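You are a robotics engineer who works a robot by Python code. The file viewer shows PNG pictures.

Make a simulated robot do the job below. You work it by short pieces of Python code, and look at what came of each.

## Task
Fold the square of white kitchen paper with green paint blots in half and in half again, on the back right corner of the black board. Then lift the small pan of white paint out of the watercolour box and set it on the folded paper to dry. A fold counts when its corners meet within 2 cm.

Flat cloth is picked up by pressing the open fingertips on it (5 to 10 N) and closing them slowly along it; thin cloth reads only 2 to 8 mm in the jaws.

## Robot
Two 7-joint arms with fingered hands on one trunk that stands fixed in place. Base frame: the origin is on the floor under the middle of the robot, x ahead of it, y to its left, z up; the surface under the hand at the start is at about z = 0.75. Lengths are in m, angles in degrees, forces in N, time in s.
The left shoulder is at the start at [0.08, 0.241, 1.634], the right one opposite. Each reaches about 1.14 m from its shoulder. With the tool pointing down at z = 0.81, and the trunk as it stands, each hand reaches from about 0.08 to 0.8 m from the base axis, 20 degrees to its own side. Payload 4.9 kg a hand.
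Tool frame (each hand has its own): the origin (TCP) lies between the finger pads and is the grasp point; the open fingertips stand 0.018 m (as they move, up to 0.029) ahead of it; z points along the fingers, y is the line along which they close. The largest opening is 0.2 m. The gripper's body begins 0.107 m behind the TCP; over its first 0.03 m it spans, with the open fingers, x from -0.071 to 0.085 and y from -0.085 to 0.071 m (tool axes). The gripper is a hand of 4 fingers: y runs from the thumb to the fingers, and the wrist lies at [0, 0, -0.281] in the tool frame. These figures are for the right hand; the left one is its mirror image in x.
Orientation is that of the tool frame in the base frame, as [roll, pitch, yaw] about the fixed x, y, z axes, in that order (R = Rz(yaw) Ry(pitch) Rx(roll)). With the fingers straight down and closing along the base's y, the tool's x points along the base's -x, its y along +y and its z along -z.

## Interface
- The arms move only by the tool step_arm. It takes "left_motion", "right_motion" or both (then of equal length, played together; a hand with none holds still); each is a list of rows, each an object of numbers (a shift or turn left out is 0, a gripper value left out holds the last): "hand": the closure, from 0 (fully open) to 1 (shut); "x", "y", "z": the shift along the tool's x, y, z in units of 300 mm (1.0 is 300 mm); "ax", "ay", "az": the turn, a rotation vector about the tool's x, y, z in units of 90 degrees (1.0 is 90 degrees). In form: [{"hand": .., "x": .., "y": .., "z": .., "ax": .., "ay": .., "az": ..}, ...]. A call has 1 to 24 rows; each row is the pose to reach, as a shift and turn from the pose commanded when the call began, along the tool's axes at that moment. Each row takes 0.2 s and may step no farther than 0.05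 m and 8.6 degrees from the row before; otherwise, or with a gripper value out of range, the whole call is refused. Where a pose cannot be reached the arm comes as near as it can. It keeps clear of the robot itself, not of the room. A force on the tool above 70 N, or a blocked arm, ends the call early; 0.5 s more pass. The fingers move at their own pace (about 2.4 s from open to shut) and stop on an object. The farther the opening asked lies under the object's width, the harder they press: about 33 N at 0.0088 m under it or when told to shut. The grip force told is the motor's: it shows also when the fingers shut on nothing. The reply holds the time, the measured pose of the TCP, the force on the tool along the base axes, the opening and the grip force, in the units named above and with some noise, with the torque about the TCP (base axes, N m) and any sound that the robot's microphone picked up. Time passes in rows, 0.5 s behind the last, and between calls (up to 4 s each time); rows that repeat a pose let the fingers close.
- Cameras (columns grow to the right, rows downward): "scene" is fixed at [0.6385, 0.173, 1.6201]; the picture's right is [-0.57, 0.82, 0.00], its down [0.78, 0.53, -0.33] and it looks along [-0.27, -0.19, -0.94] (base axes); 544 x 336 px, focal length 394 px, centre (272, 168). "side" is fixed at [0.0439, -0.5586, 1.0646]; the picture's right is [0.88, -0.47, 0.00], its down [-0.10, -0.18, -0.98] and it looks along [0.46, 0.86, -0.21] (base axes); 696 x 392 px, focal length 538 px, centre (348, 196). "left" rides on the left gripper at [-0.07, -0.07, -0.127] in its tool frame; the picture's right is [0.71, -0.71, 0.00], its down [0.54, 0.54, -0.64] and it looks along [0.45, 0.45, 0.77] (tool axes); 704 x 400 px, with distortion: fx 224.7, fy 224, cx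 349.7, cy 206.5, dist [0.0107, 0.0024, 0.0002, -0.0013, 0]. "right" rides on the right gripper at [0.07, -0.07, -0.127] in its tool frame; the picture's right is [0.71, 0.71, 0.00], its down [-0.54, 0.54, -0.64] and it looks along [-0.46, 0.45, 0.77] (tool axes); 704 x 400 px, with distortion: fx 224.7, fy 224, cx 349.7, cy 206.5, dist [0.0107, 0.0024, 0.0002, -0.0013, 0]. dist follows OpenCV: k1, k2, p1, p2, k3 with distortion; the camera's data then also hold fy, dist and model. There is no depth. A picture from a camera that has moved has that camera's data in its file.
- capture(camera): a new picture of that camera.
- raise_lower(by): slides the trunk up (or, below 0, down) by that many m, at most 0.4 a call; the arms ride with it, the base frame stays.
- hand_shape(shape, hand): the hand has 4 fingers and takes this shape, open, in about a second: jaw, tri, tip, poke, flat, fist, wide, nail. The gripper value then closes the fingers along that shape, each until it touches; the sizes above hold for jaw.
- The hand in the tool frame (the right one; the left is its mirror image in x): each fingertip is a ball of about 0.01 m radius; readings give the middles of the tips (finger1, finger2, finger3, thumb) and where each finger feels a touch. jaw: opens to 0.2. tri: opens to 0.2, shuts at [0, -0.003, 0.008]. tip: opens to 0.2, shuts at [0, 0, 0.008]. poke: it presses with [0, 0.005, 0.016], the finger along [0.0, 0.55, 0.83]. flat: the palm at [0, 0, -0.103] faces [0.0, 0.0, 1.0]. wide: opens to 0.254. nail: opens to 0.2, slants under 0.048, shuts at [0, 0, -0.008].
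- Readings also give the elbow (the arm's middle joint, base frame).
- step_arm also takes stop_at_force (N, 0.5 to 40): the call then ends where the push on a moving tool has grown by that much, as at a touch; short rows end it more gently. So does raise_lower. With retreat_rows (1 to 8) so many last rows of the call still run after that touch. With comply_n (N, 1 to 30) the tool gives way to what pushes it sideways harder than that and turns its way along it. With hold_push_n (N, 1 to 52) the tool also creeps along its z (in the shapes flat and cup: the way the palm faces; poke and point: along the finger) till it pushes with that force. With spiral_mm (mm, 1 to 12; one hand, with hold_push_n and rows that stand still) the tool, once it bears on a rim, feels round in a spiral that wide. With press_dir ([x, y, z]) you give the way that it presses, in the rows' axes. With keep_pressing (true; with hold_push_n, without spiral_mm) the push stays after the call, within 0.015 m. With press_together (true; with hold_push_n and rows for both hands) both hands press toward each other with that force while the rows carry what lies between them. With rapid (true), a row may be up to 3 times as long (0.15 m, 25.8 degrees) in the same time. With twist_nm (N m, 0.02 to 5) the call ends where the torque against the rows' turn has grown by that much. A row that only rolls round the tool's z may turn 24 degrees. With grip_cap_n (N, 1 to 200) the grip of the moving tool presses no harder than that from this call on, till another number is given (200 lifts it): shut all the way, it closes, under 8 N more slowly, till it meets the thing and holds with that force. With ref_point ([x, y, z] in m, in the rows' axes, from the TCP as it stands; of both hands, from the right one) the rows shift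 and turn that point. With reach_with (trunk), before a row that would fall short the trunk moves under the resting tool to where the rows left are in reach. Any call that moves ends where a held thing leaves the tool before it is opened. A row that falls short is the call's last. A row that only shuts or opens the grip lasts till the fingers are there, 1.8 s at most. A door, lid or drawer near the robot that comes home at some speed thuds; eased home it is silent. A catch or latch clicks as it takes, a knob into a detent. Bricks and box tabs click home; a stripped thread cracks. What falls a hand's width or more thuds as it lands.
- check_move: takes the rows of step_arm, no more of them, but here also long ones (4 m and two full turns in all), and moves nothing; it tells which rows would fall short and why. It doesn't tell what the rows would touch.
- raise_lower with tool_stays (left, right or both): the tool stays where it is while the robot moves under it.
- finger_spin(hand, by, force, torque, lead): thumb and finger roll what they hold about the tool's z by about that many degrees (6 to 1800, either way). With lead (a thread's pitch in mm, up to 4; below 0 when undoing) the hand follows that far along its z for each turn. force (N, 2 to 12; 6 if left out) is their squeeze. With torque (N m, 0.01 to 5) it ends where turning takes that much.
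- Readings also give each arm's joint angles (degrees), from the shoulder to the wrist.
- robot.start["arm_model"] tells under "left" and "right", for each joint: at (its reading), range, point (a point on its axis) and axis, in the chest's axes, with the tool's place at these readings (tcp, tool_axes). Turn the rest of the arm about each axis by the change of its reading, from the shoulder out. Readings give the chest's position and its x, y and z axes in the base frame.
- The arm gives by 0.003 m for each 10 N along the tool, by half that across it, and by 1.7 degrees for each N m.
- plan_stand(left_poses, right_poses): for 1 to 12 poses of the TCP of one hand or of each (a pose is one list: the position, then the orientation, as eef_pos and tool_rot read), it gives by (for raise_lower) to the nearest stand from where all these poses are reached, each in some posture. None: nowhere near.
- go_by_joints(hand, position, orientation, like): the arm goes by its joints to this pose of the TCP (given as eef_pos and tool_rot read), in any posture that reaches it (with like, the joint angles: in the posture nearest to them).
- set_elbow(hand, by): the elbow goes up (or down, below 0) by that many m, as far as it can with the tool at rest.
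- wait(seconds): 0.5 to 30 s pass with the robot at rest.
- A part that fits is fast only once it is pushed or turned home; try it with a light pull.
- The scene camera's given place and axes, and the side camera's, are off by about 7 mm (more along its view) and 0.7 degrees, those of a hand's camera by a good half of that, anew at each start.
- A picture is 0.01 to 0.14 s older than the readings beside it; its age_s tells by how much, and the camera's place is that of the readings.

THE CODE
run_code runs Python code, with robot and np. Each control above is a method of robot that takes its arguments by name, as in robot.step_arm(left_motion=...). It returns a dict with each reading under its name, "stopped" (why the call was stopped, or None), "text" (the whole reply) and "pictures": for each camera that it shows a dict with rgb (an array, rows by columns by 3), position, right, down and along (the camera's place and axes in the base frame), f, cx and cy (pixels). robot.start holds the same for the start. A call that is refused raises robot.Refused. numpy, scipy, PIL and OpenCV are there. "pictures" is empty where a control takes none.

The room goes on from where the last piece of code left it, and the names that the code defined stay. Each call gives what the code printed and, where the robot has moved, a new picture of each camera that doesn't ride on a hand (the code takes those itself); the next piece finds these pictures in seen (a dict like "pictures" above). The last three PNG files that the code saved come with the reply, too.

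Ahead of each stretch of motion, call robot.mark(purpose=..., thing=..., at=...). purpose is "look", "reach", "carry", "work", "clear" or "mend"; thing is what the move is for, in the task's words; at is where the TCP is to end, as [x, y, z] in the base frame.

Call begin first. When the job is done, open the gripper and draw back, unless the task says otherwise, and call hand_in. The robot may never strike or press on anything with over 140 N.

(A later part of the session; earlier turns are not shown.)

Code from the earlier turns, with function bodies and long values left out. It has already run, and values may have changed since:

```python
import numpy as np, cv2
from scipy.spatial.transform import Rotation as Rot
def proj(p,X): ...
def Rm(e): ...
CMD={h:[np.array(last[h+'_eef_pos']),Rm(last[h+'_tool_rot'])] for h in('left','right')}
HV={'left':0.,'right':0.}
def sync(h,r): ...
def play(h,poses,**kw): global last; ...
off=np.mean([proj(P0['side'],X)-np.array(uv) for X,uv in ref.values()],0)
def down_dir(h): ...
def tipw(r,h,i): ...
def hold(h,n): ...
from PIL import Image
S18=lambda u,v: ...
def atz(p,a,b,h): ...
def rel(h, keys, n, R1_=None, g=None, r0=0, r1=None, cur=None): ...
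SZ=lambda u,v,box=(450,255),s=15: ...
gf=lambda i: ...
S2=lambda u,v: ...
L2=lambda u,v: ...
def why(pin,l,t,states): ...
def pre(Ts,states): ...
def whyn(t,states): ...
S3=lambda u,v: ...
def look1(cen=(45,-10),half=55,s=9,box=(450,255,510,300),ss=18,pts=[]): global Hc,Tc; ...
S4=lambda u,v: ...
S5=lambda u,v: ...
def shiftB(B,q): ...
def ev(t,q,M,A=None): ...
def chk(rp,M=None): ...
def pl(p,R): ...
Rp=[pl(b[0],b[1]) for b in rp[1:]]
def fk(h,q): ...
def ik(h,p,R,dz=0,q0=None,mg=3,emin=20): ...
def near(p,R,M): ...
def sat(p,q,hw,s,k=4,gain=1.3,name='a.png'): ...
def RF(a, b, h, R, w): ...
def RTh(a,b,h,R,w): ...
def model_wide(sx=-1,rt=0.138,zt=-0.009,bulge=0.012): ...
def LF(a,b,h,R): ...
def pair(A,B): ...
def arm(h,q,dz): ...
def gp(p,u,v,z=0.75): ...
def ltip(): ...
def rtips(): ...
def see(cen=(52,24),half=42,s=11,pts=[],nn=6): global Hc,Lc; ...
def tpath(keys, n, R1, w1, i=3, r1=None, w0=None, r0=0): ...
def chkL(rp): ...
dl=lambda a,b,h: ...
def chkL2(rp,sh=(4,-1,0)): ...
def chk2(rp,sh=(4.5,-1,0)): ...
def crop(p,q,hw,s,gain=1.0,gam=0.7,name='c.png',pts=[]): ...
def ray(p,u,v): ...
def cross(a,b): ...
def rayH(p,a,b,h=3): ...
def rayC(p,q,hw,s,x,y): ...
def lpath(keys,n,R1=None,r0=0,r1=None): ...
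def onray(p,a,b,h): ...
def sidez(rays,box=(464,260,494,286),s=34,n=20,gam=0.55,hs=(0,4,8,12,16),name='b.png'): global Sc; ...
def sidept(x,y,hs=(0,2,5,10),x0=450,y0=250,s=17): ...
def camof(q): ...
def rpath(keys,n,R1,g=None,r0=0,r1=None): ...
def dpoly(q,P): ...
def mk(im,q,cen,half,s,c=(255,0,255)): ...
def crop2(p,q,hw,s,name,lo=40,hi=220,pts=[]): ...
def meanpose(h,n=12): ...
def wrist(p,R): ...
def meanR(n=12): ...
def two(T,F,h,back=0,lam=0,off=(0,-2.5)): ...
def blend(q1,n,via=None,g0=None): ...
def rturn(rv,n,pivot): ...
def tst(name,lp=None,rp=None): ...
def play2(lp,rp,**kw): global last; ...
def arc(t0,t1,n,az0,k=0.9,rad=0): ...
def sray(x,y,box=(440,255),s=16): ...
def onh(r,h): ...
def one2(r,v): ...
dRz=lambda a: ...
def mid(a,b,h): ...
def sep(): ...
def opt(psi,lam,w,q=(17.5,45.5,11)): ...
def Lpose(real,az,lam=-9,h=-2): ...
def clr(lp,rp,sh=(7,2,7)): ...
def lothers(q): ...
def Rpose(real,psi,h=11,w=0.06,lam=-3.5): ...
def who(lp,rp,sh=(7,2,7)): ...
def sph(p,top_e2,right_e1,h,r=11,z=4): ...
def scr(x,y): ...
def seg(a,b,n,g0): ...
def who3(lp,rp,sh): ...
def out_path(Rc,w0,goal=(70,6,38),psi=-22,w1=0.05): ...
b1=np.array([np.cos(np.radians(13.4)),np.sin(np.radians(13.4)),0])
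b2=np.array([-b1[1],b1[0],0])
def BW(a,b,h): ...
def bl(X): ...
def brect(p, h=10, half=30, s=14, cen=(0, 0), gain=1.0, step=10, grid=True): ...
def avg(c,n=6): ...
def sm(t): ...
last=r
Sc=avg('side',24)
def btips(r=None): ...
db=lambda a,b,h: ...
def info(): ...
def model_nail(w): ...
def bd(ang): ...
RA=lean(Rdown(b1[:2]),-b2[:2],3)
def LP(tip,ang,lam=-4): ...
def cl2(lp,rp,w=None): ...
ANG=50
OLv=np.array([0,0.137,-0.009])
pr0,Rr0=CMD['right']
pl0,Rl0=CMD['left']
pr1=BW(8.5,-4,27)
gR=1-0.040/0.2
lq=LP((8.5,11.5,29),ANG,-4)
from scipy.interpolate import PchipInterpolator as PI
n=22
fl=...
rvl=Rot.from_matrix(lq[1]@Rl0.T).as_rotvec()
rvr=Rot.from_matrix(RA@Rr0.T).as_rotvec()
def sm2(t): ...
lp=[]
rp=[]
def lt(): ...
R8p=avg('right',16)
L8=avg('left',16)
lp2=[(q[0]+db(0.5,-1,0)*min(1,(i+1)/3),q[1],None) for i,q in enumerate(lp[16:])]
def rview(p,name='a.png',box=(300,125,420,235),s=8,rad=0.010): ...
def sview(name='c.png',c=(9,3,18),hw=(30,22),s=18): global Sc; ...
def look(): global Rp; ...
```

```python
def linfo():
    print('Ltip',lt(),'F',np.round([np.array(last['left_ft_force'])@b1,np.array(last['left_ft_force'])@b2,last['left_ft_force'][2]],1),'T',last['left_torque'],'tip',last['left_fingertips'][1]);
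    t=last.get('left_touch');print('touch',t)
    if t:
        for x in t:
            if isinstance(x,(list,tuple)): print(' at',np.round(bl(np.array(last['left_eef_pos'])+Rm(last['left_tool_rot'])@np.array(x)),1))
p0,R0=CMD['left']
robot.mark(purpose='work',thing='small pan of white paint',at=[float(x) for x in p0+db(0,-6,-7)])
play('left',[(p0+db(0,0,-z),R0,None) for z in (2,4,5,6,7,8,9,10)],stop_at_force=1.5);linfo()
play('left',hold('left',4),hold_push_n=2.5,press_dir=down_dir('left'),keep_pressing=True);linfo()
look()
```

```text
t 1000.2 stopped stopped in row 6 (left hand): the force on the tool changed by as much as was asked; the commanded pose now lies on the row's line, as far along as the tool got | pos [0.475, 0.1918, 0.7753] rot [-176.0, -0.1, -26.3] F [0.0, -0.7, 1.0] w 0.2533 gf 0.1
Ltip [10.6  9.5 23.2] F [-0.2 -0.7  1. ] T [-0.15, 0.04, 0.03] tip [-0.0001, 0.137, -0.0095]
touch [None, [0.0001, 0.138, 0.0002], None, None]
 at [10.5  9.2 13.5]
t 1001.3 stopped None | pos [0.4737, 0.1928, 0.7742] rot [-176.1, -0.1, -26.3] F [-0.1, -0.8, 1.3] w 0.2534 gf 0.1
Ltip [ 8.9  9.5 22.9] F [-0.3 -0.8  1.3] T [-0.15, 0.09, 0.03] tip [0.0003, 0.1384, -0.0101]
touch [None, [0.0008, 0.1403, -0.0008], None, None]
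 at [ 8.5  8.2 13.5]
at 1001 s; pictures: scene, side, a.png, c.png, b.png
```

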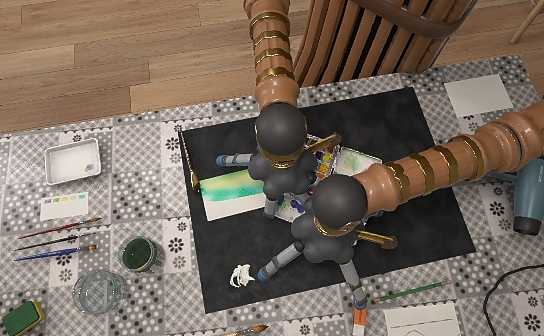

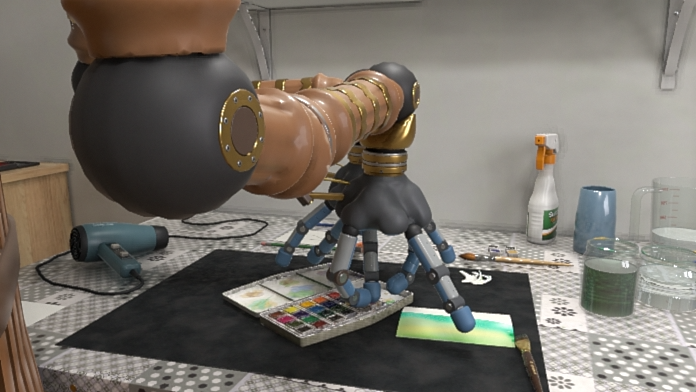

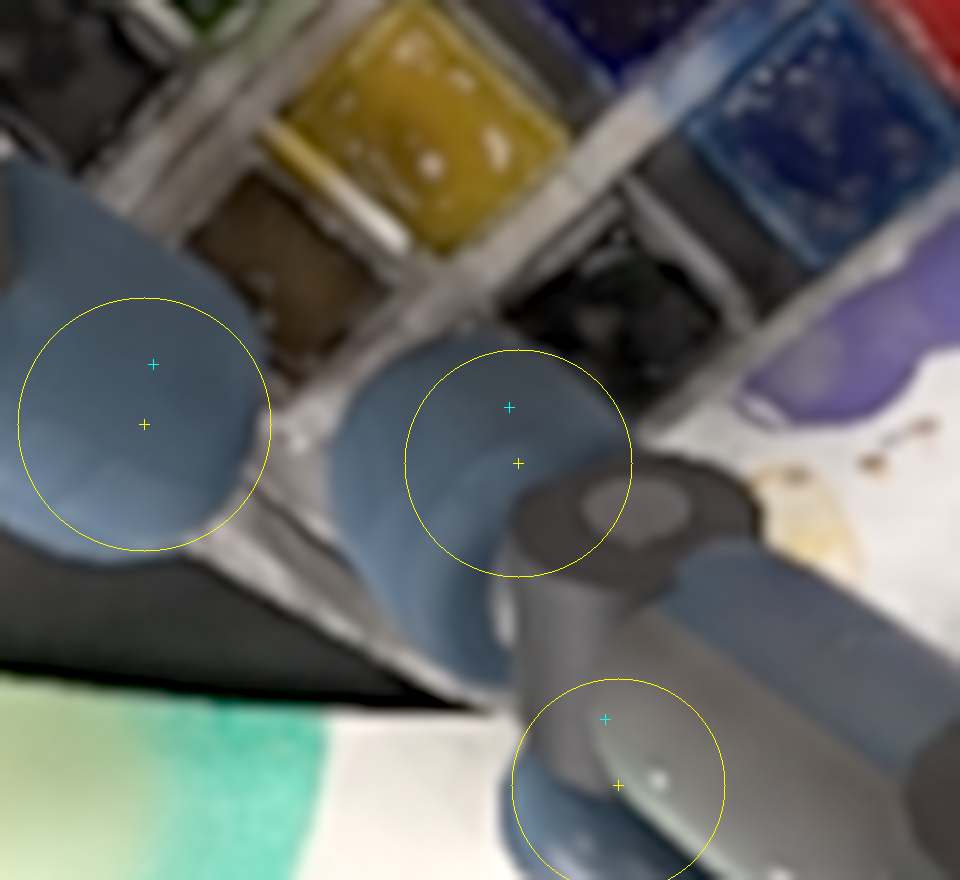

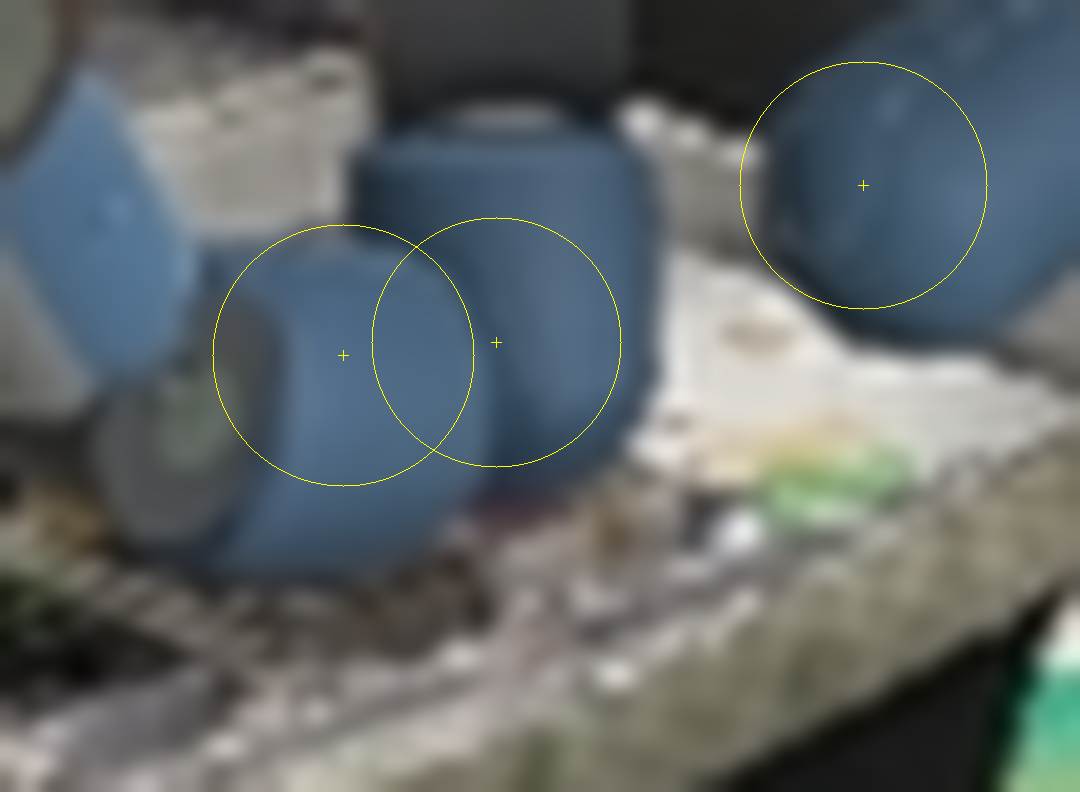

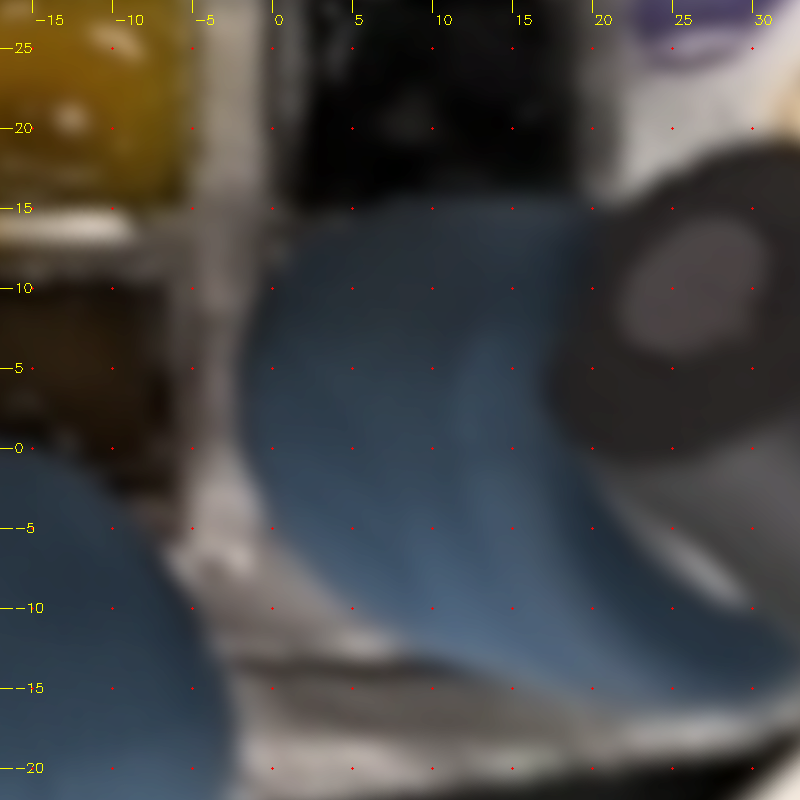

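```python
p0,R0=CMD['left']
play('left',[(p0+db(0,-y,0),R0,None) for y in (1,2.2,3.4,4.6,5.6,6.3,6.3)],hold_push_n=2.5,press_dir=down_dir('left'),keep_pressing=True);linfo()
look()
```

```text
t 1002.9 stopped None | pos [0.4744, 0.1869, 0.7729] rot [-176.3, 0.1, -26.5] F [0.0, 0.3, 3.1] w 0.2532 gf 0.1
Ltip [ 7.9  4.2 21. ] F [0.1 0.3 3.1] T [-0.22, 0.13, 0.0] tip [0.0001, 0.1382, -0.009]
touch [None, [-0.0004, 0.1378, -0.0007], None, None]
 at [ 8.1  5.2 12.7]
at 1003 s; pictures: scene, side, a.png, c.png, b.png
```

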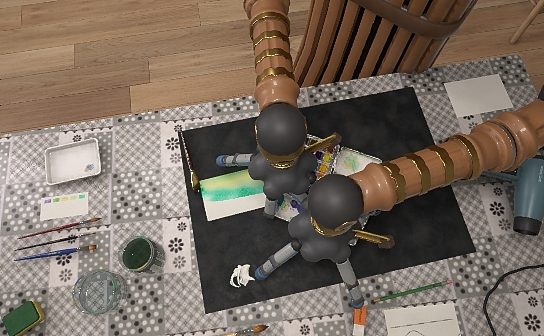

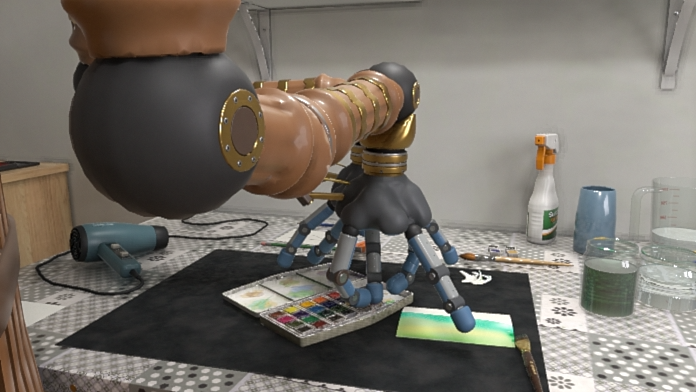

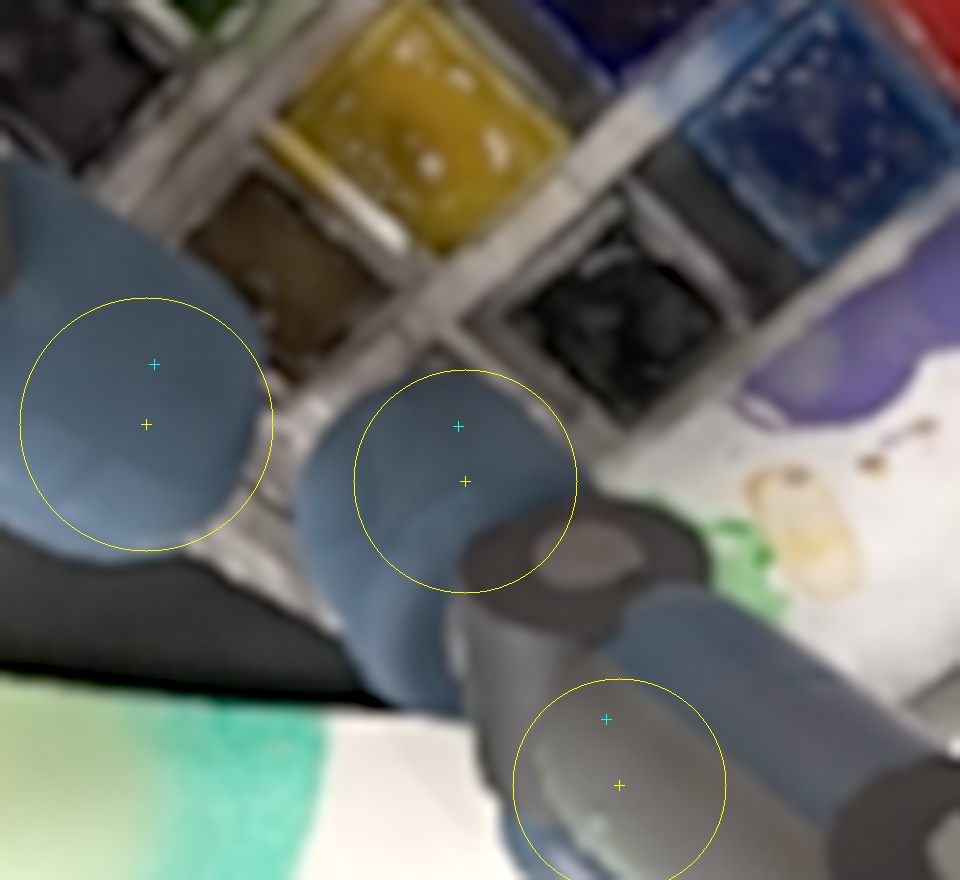

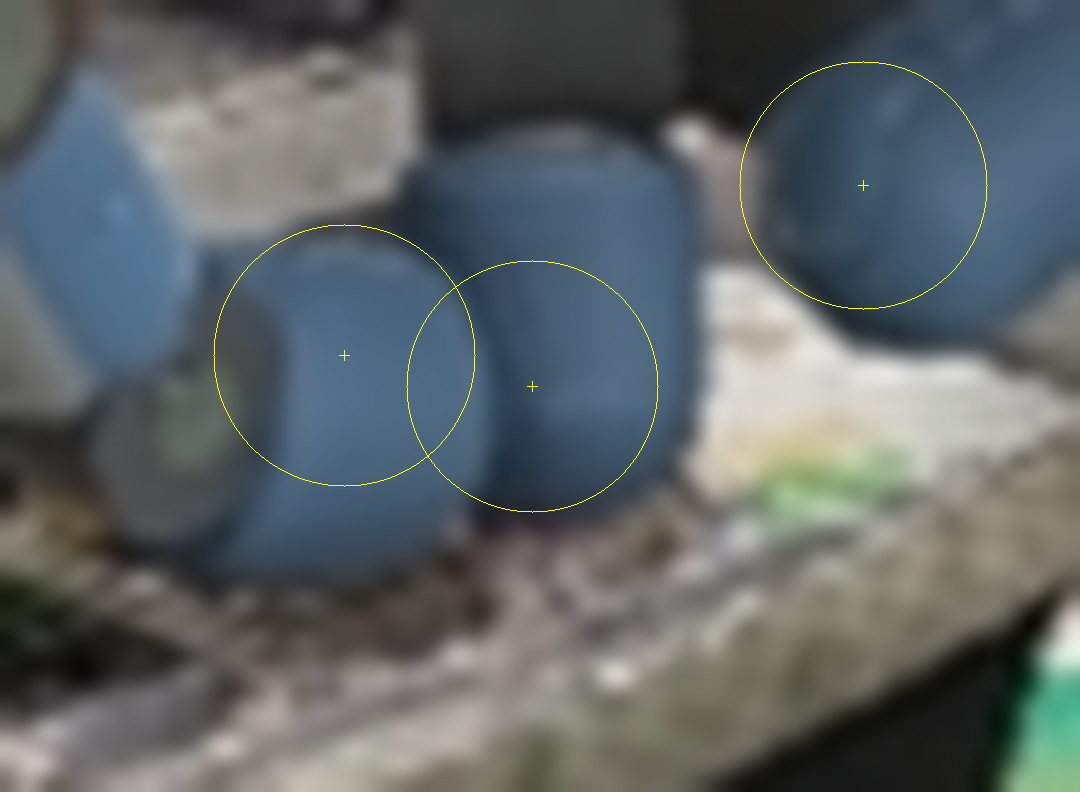

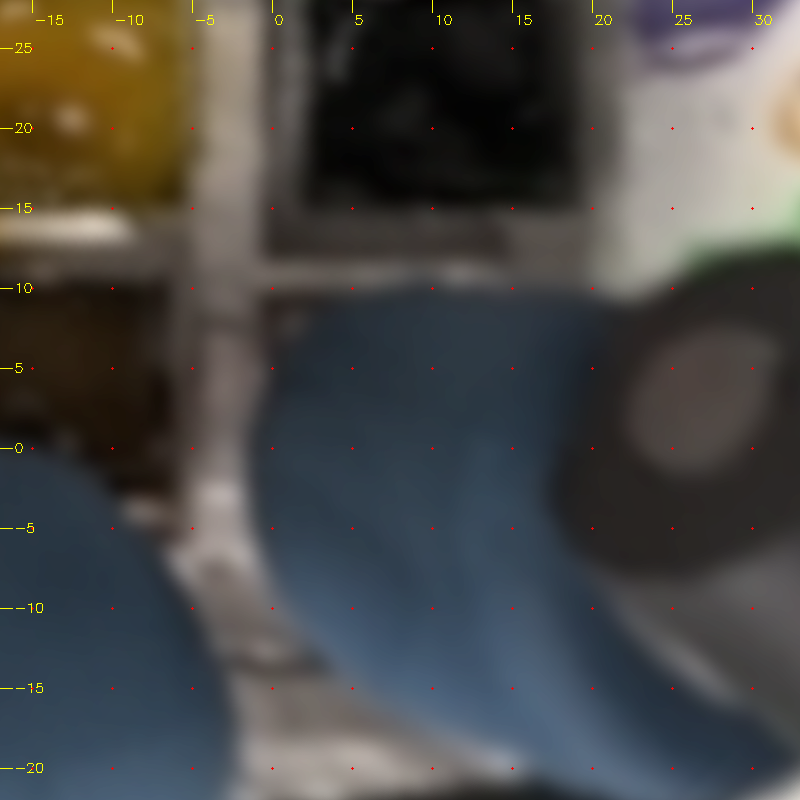

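```python
S0=Sc
p0,R0=CMD['left'];print(bl(p0+R0@OLv))
Rl=lq[1];tip0=p0+R0@OLv
def LT(t): return (t-Rl@OLv,Rl,None)
lpp=[(p0+db(0,0,1.5),R0,None),(p0+db(0,0.3,3.5),R0,None),(p0+db(0.3,2,4.2),R0,None),(p0+db(0.5,3.5,3.5),R0,None)]
play('left',lpp);linfo()
p0,R0=CMD['left']
play('left',[(p0+db(0,0,-z),R0,None) for z in (1,2,3,4,5,6)],stop_at_force=1.2);linfo()
play('left',hold('left',4),hold_push_n=2.5,press_dir=down_dir('left'),keep_pressing=True);linfo()
look()
```

```text
[ 8.5741  5.1838 21.0403]
t 1004.2 stopped None | pos [0.4739, 0.1901, 0.7753] rot [-175.8, 0.1, -26.6] F [0.3, 0.0, 0.5] w 0.2531 gf 0.1
Ltip [ 8.   7.6 22.2] F [ 0.3 -0.1  0.5] T [-0.01, 0.0, 0.0] tip [0.0001, 0.1382, -0.009]
touch [None, [0.0006, 0.1392, 0.0003], None, None]
 at [ 8.1  7.  12.8]
t 1005.6 stopped stopped in row 4 (left hand): the force on the tool changed by as much as was asked; the commanded pose now lies on the row's line, as far along as the tool got | pos [0.4749, 0.1913, 0.7746] rot [-176.2, 0.1, -26.5] F [-0.1, 0.8, 2.0] w 0.2531 gf 0.1
Ltip [ 9.4  8.4 22.4] F [0.1 0.8 2. ] T [-0.15, 0.12, -0.03] tip [0.0001, 0.1382, -0.009]
touch [None, [0.0001, 0.1376, -0.0014], None, None]
 at [10.1  9.2 14.9]
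t 1006.8 stopped None | pos [0.4755, 0.1888, 0.7726] rot [-176.2, 0.1, -26.6] F [-0.3, -0.4, 2.6] w 0.2534 gf 0.1
Ltip [10.4  6.8 20.3] F [-0.4 -0.3  2.6] T [-0.28, 0.13, -0.04] tip [0.0005, 0.1368, -0.0088]
touch [None, [-0.0003, 0.1375, -0.0007], None, None]
 at [ 9.7  7.2 12.2]
at 1007 s; pictures: scene, side, a.png, c.png, b.png
```

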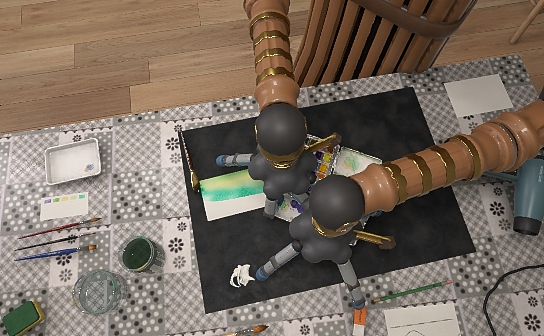

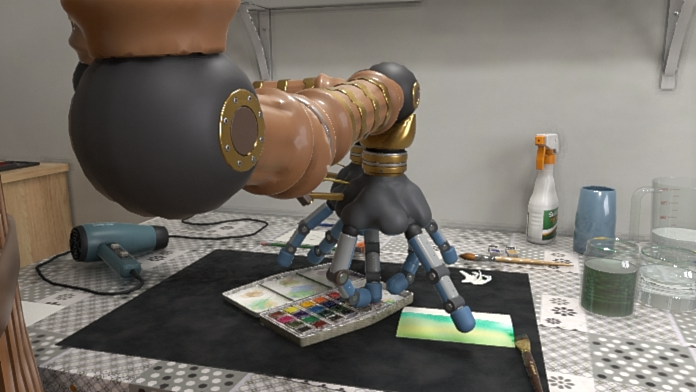

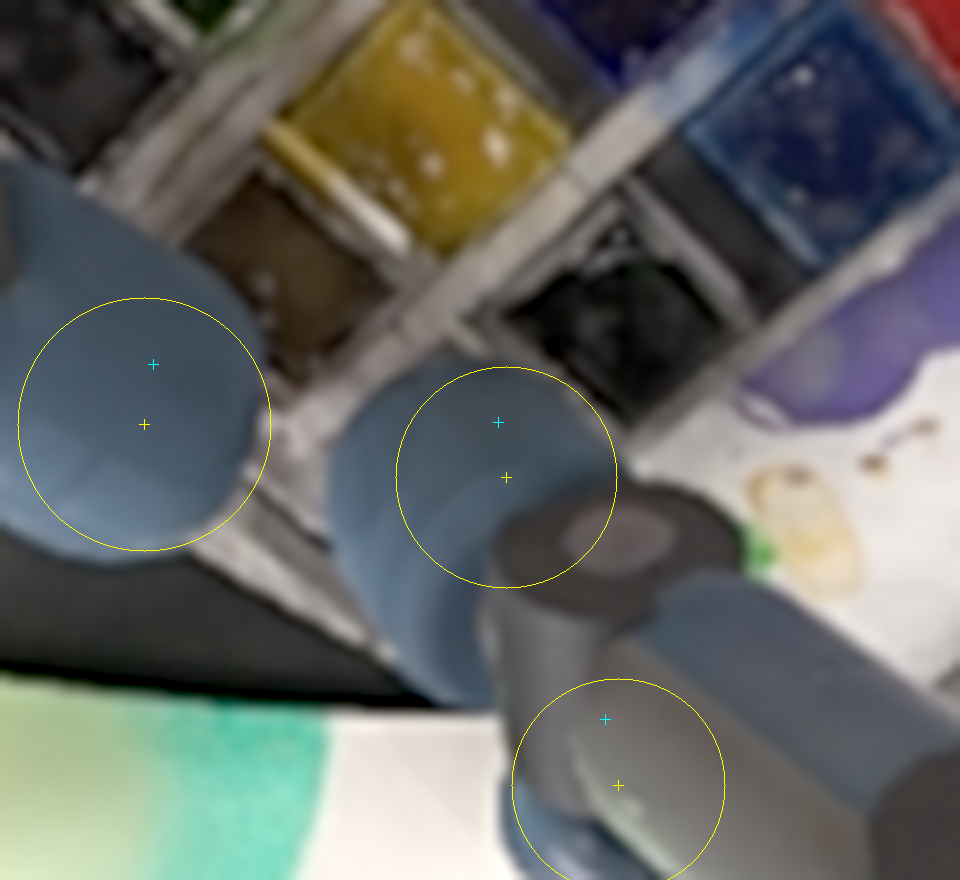

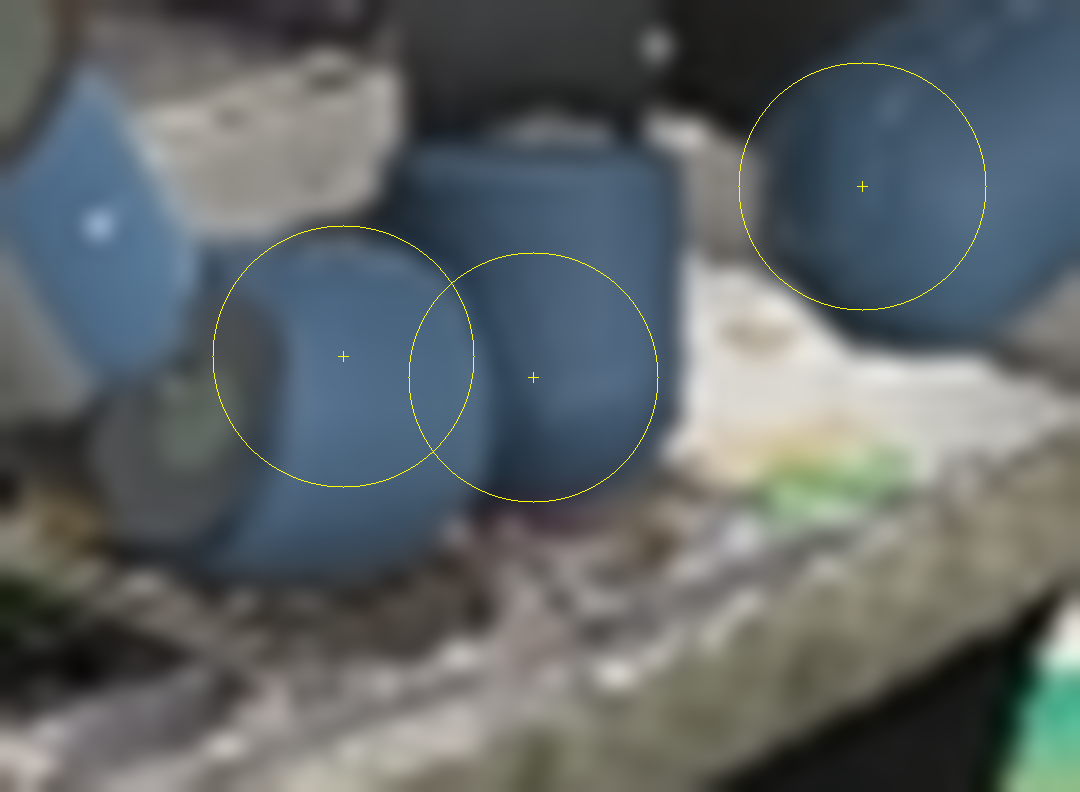

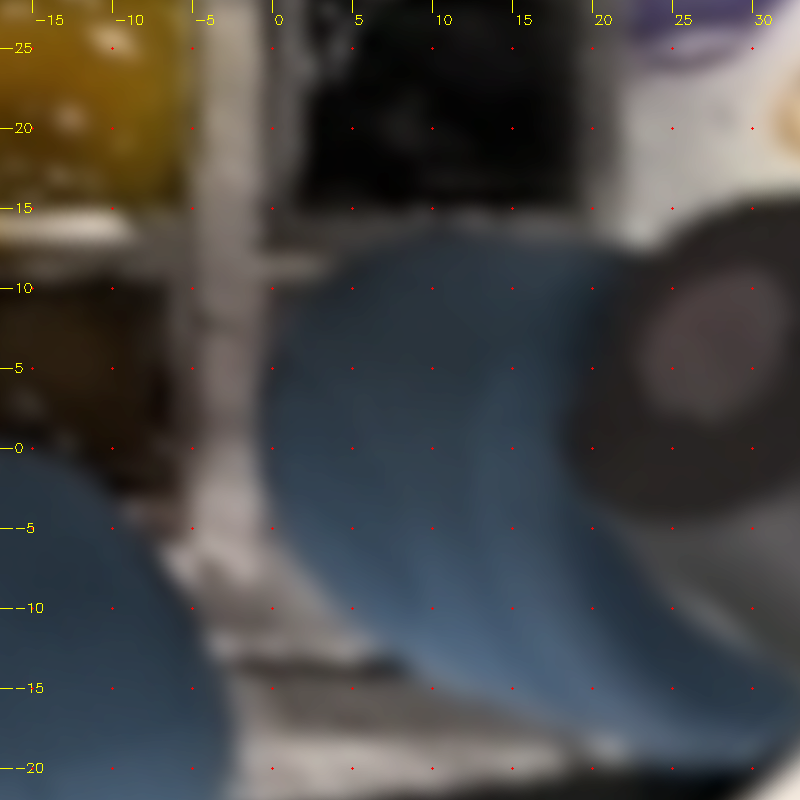

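```python
S1=Sc;Rp1=Rp
p0,R0=CMD['left']
play('left',[(p0+db(0,y,0),R0,None) for y in (0.6,1.3,2.0,2.5,2.5)],hold_push_n=2.5,press_dir=down_dir('left'),keep_pressing=True);linfo()
look()
def scmp(ps,name='c.png',c=(9,-3,14),hw=(16,12),s=16):
    u,v=np.array(proj(ps[0],BW(*c)))-off;u,v=int(u),int(v)
    ims=[cv2.resize(p['f32'][v-hw[1]:v+hw[1],u-hw[0]:u+hw[0]],None,fx=s,fy=s,interpolation=cv2.INTER_CUBIC) for p in ps]
    Image.fromarray((np.clip(np.hstack(ims)/255*1.2,0,1)**0.8*255).astype(np.uint8)).save(name)
scmp([S1,Sc],'a.png')
```

```text
t 1008.3 stopped None | pos [0.4731, 0.1918, 0.7728] rot [-176.3, 0.1, -26.5] F [-0.8, -0.8, 3.3] w 0.2533 gf 0.0
Ltip [ 7.9  9.5 21.4] F [-1.  -0.6  3.3] T [-0.38, 0.15, 0.0] tip [0.0001, 0.1379, -0.0095]
touch [None, [0.0004, 0.1382, -0.0007], None, None]
 at [ 8.3  9.5 12.6]
at 1009 s; pictures: scene, side, c.png, b.png, a.png
```

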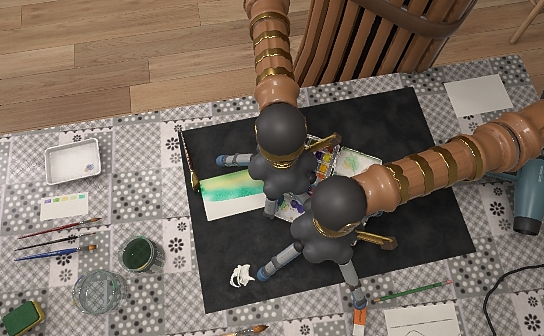

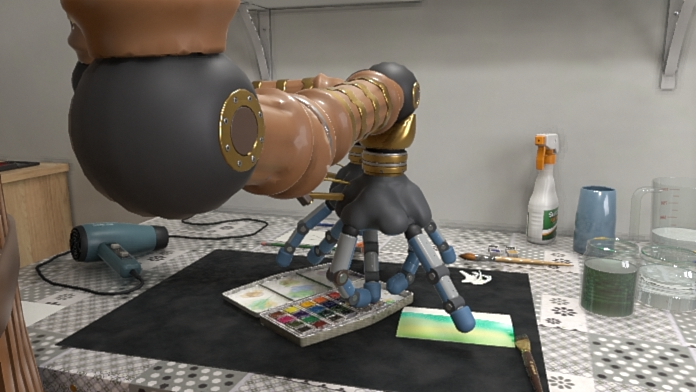

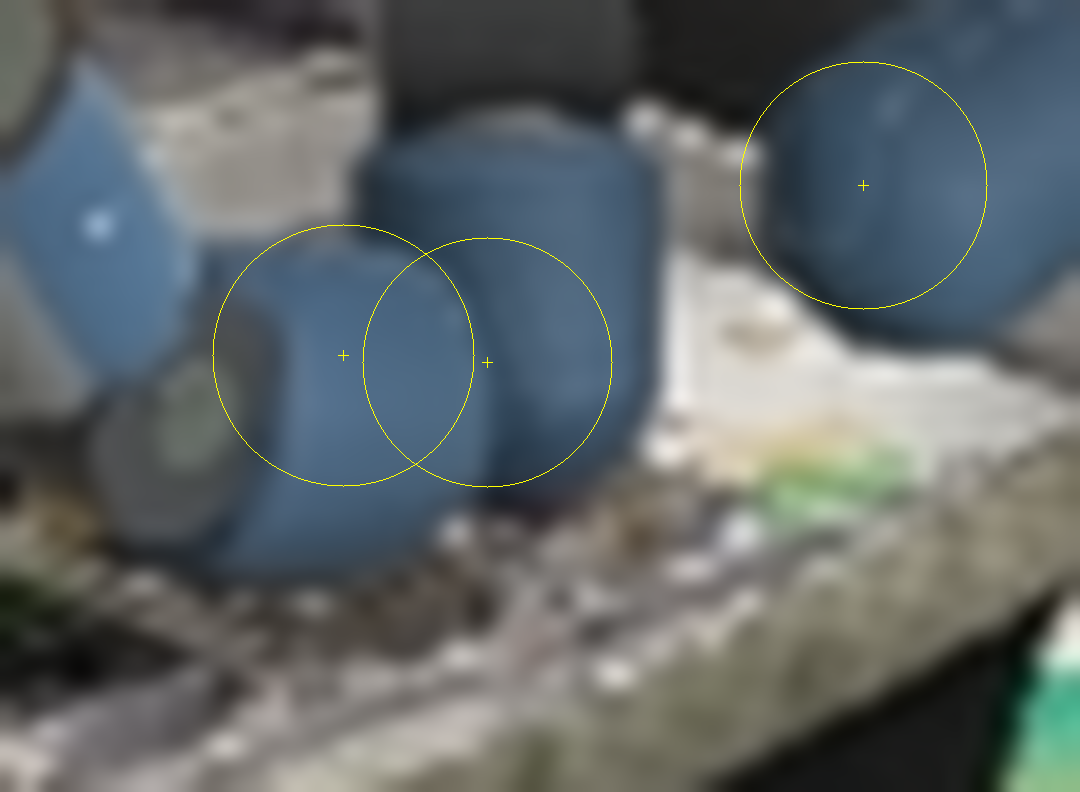

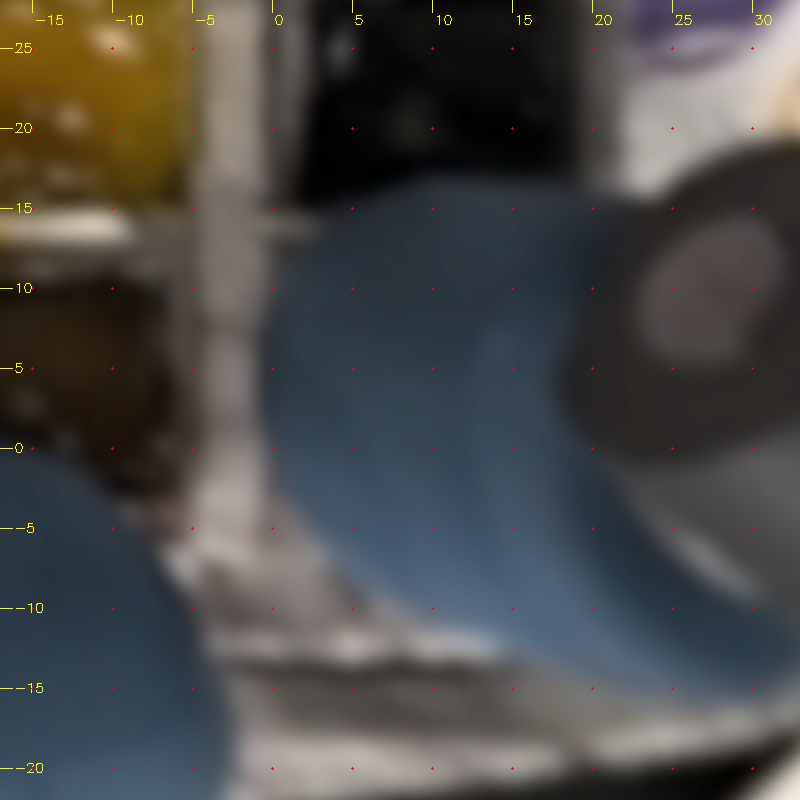

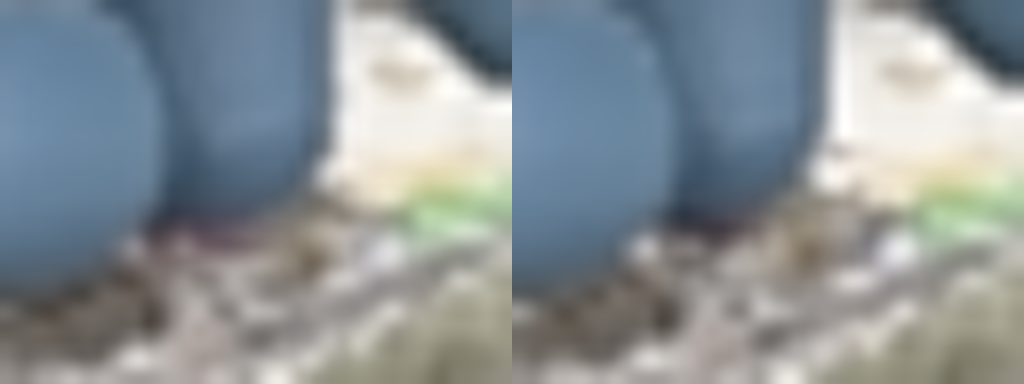

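```python
p0,R0=CMD['left']
play('left',[(p0+db(0,-y,0),R0,None) for y in (1,2.2,3.3,4.0,4.0)],hold_push_n=2.5,press_dir=down_dir('left'),keep_pressing=True);linfo()
Rq=avg('right',16)
p0,R0=CMD['left']
lpp=[(p0+db(0,0,2),R0,None),(p0+db(0,0,4.5),R0,None),(p0+db(0,0.5,6),R0,None),(p0+db(0,2.5,6),R0,None),(p0+db(0,3.6,5),R0,None),(p0+db(0,3.6,4.3),R0,None)]
play('left',lpp);linfo()
look()
Image.fromarray(np.hstack([brect(p,12.5,20,13,(8,3),1.8,step=5) for p in (Rq,Rp)])).save('b.png')
```

```text
t 1009.7 stopped None | pos [0.4741, 0.1894, 0.772] rot [-176.4, 0.1, -26.6] F [-0.7, 1.1, 3.2] w 0.2534 gf 0.1
Ltip [ 7.2  8.4 20. ] F [-0.4  1.2  3.2] T [-0.27, 0.18, -0.05] tip [-0.0015, 0.1376, -0.0087]
touch [None, [-0.0009, 0.1389, -0.0009], None, None]
 at [ 7.1  7.4 12.2]
t 1011.2 stopped None | pos [0.4746, 0.1914, 0.7769] rot [-175.9, 0.1, -26.5] F [0.4, -0.6, 0.0] w 0.2534 gf 0.1
Ltip [ 8.8  8.3 23.6] F [ 0.3 -0.7  0. ] T [-0.01, 0.03, 0.01] tip [0.0, 0.1386, -0.0086]
touch None
at 1011 s; pictures: scene, side, a.png, c.png, b.png
```

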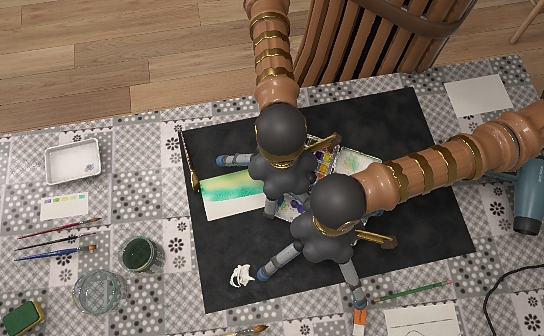

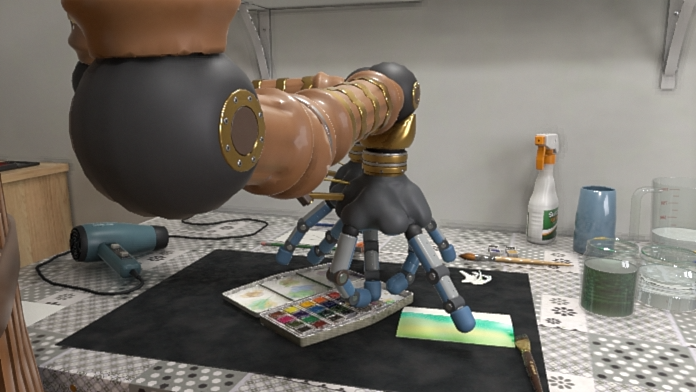

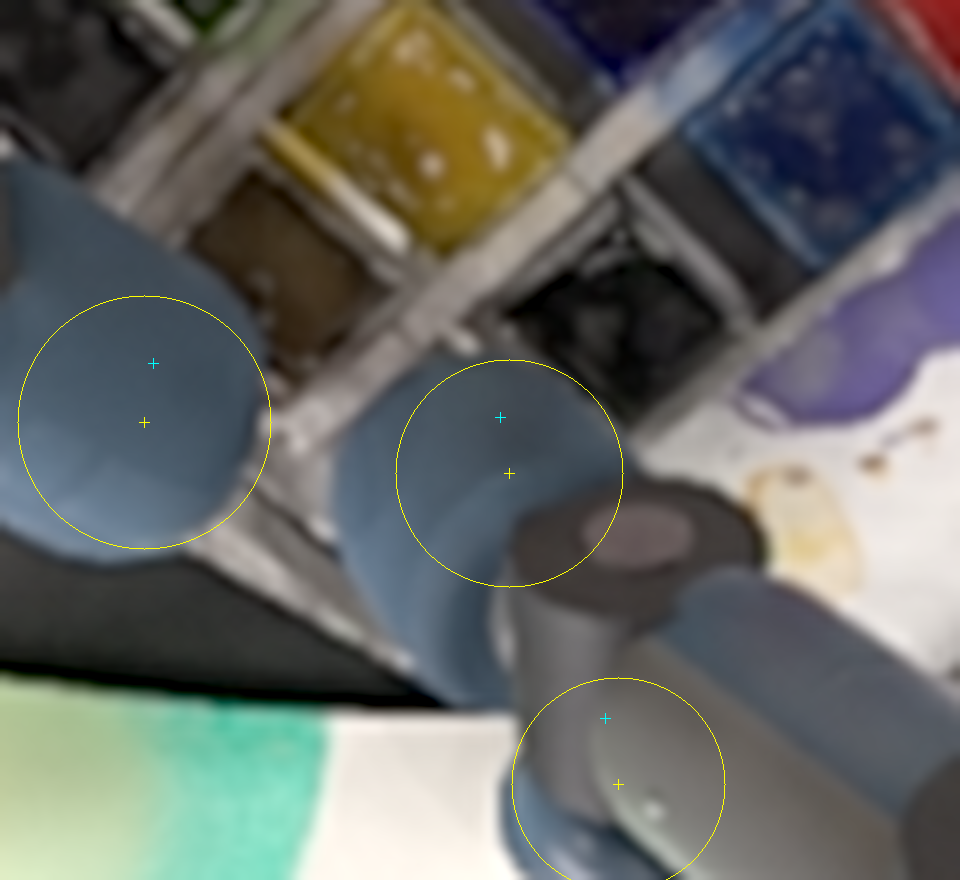

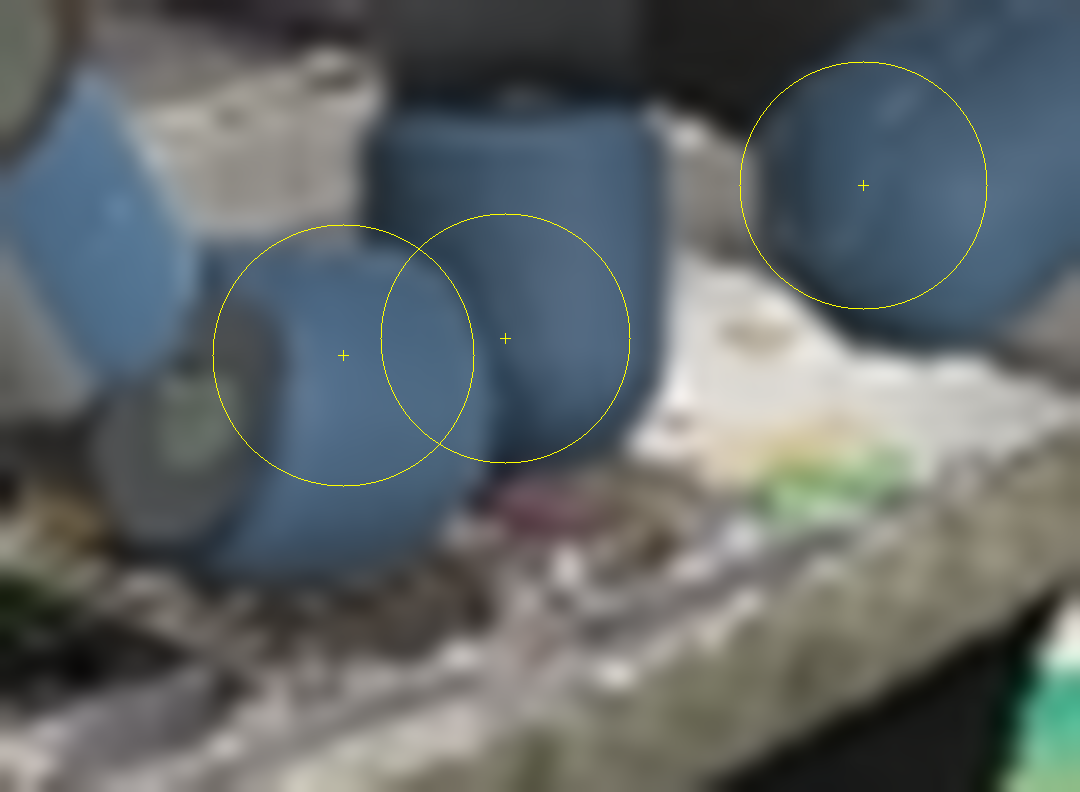

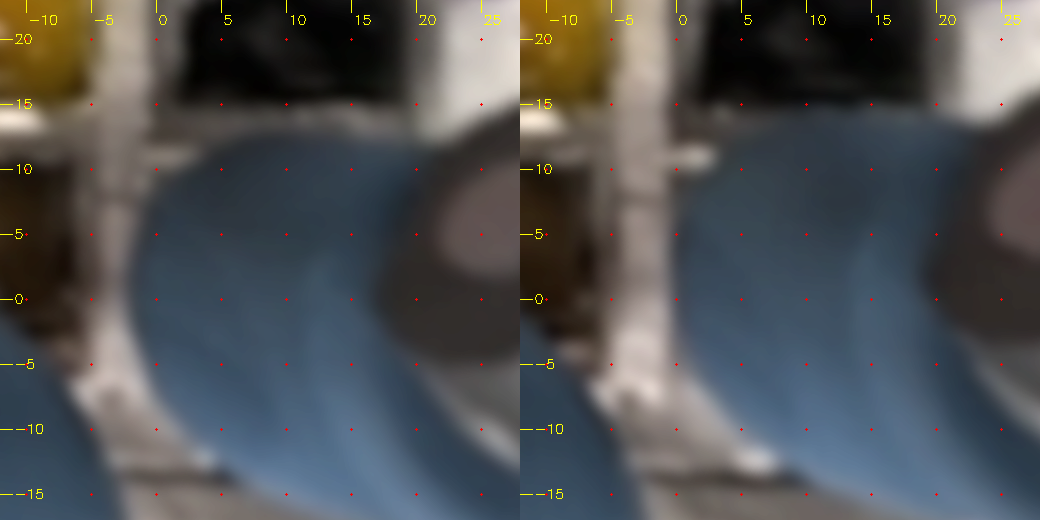

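```python
p0,R0=CMD['left']
play('left',[(p0+db(0.3*min(y,1),y,-z),R0,None) for y,z in ((1.0,0),(1.4,0.8),(1.4,1.8),(1.4,2.8),(1.4,3.8),(1.4,4.8),(1.4,5.8))],stop_at_force=1.2);linfo()
play('left',hold('left',4),hold_push_n=2.5,press_dir=down_dir('left'),keep_pressing=True);linfo()
look();S2=Sc;Rp2=Rp
Image.fromarray(np.hstack([brect(p,12.5,20,13,(8,3),1.8,step=5) for p in (Rp1,Rp)])).save('b.png')
scmp([S1,Sc],'a.png')
```

```text
t 1012.8 stopped stopped in row 5 (left hand): the force on the tool changed by as much as was asked; the commanded pose now lies on the row's line, as far along as the tool got | pos [0.4748, 0.193, 0.7737] rot [-176.0, 0.1, -26.5] F [-0.2, 0.5, 1.0] w 0.2534 gf 0.1
Ltip [ 9.4  9.8 20.6] F [-0.1  0.5  1. ] T [-0.16, 0.12, -0.02] tip [0.0, 0.1386, -0.0086]
touch [None, [-0.0006, 0.1388, -0.0012], None, None]
 at [ 9.1 10.5 13.2]
t 1014.3 stopped None | pos [0.4736, 0.1936, 0.7734] rot [-176.1, 0.1, -26.5] F [0.5, 0.2, 1.1] w 0.2534 gf 0.0
Ltip [ 8.2 10.7 22.3] F [0.5 0.1 1.1] T [-0.2, 0.09, 0.01] tip [-0.0001, 0.1386, -0.0104]
touch [None, [-0.0002, 0.1396, -0.0015], None, None]
 at [ 7.8 10.4 13.4]
at 1014 s; pictures: scene, side, c.png, b.png, a.png
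```

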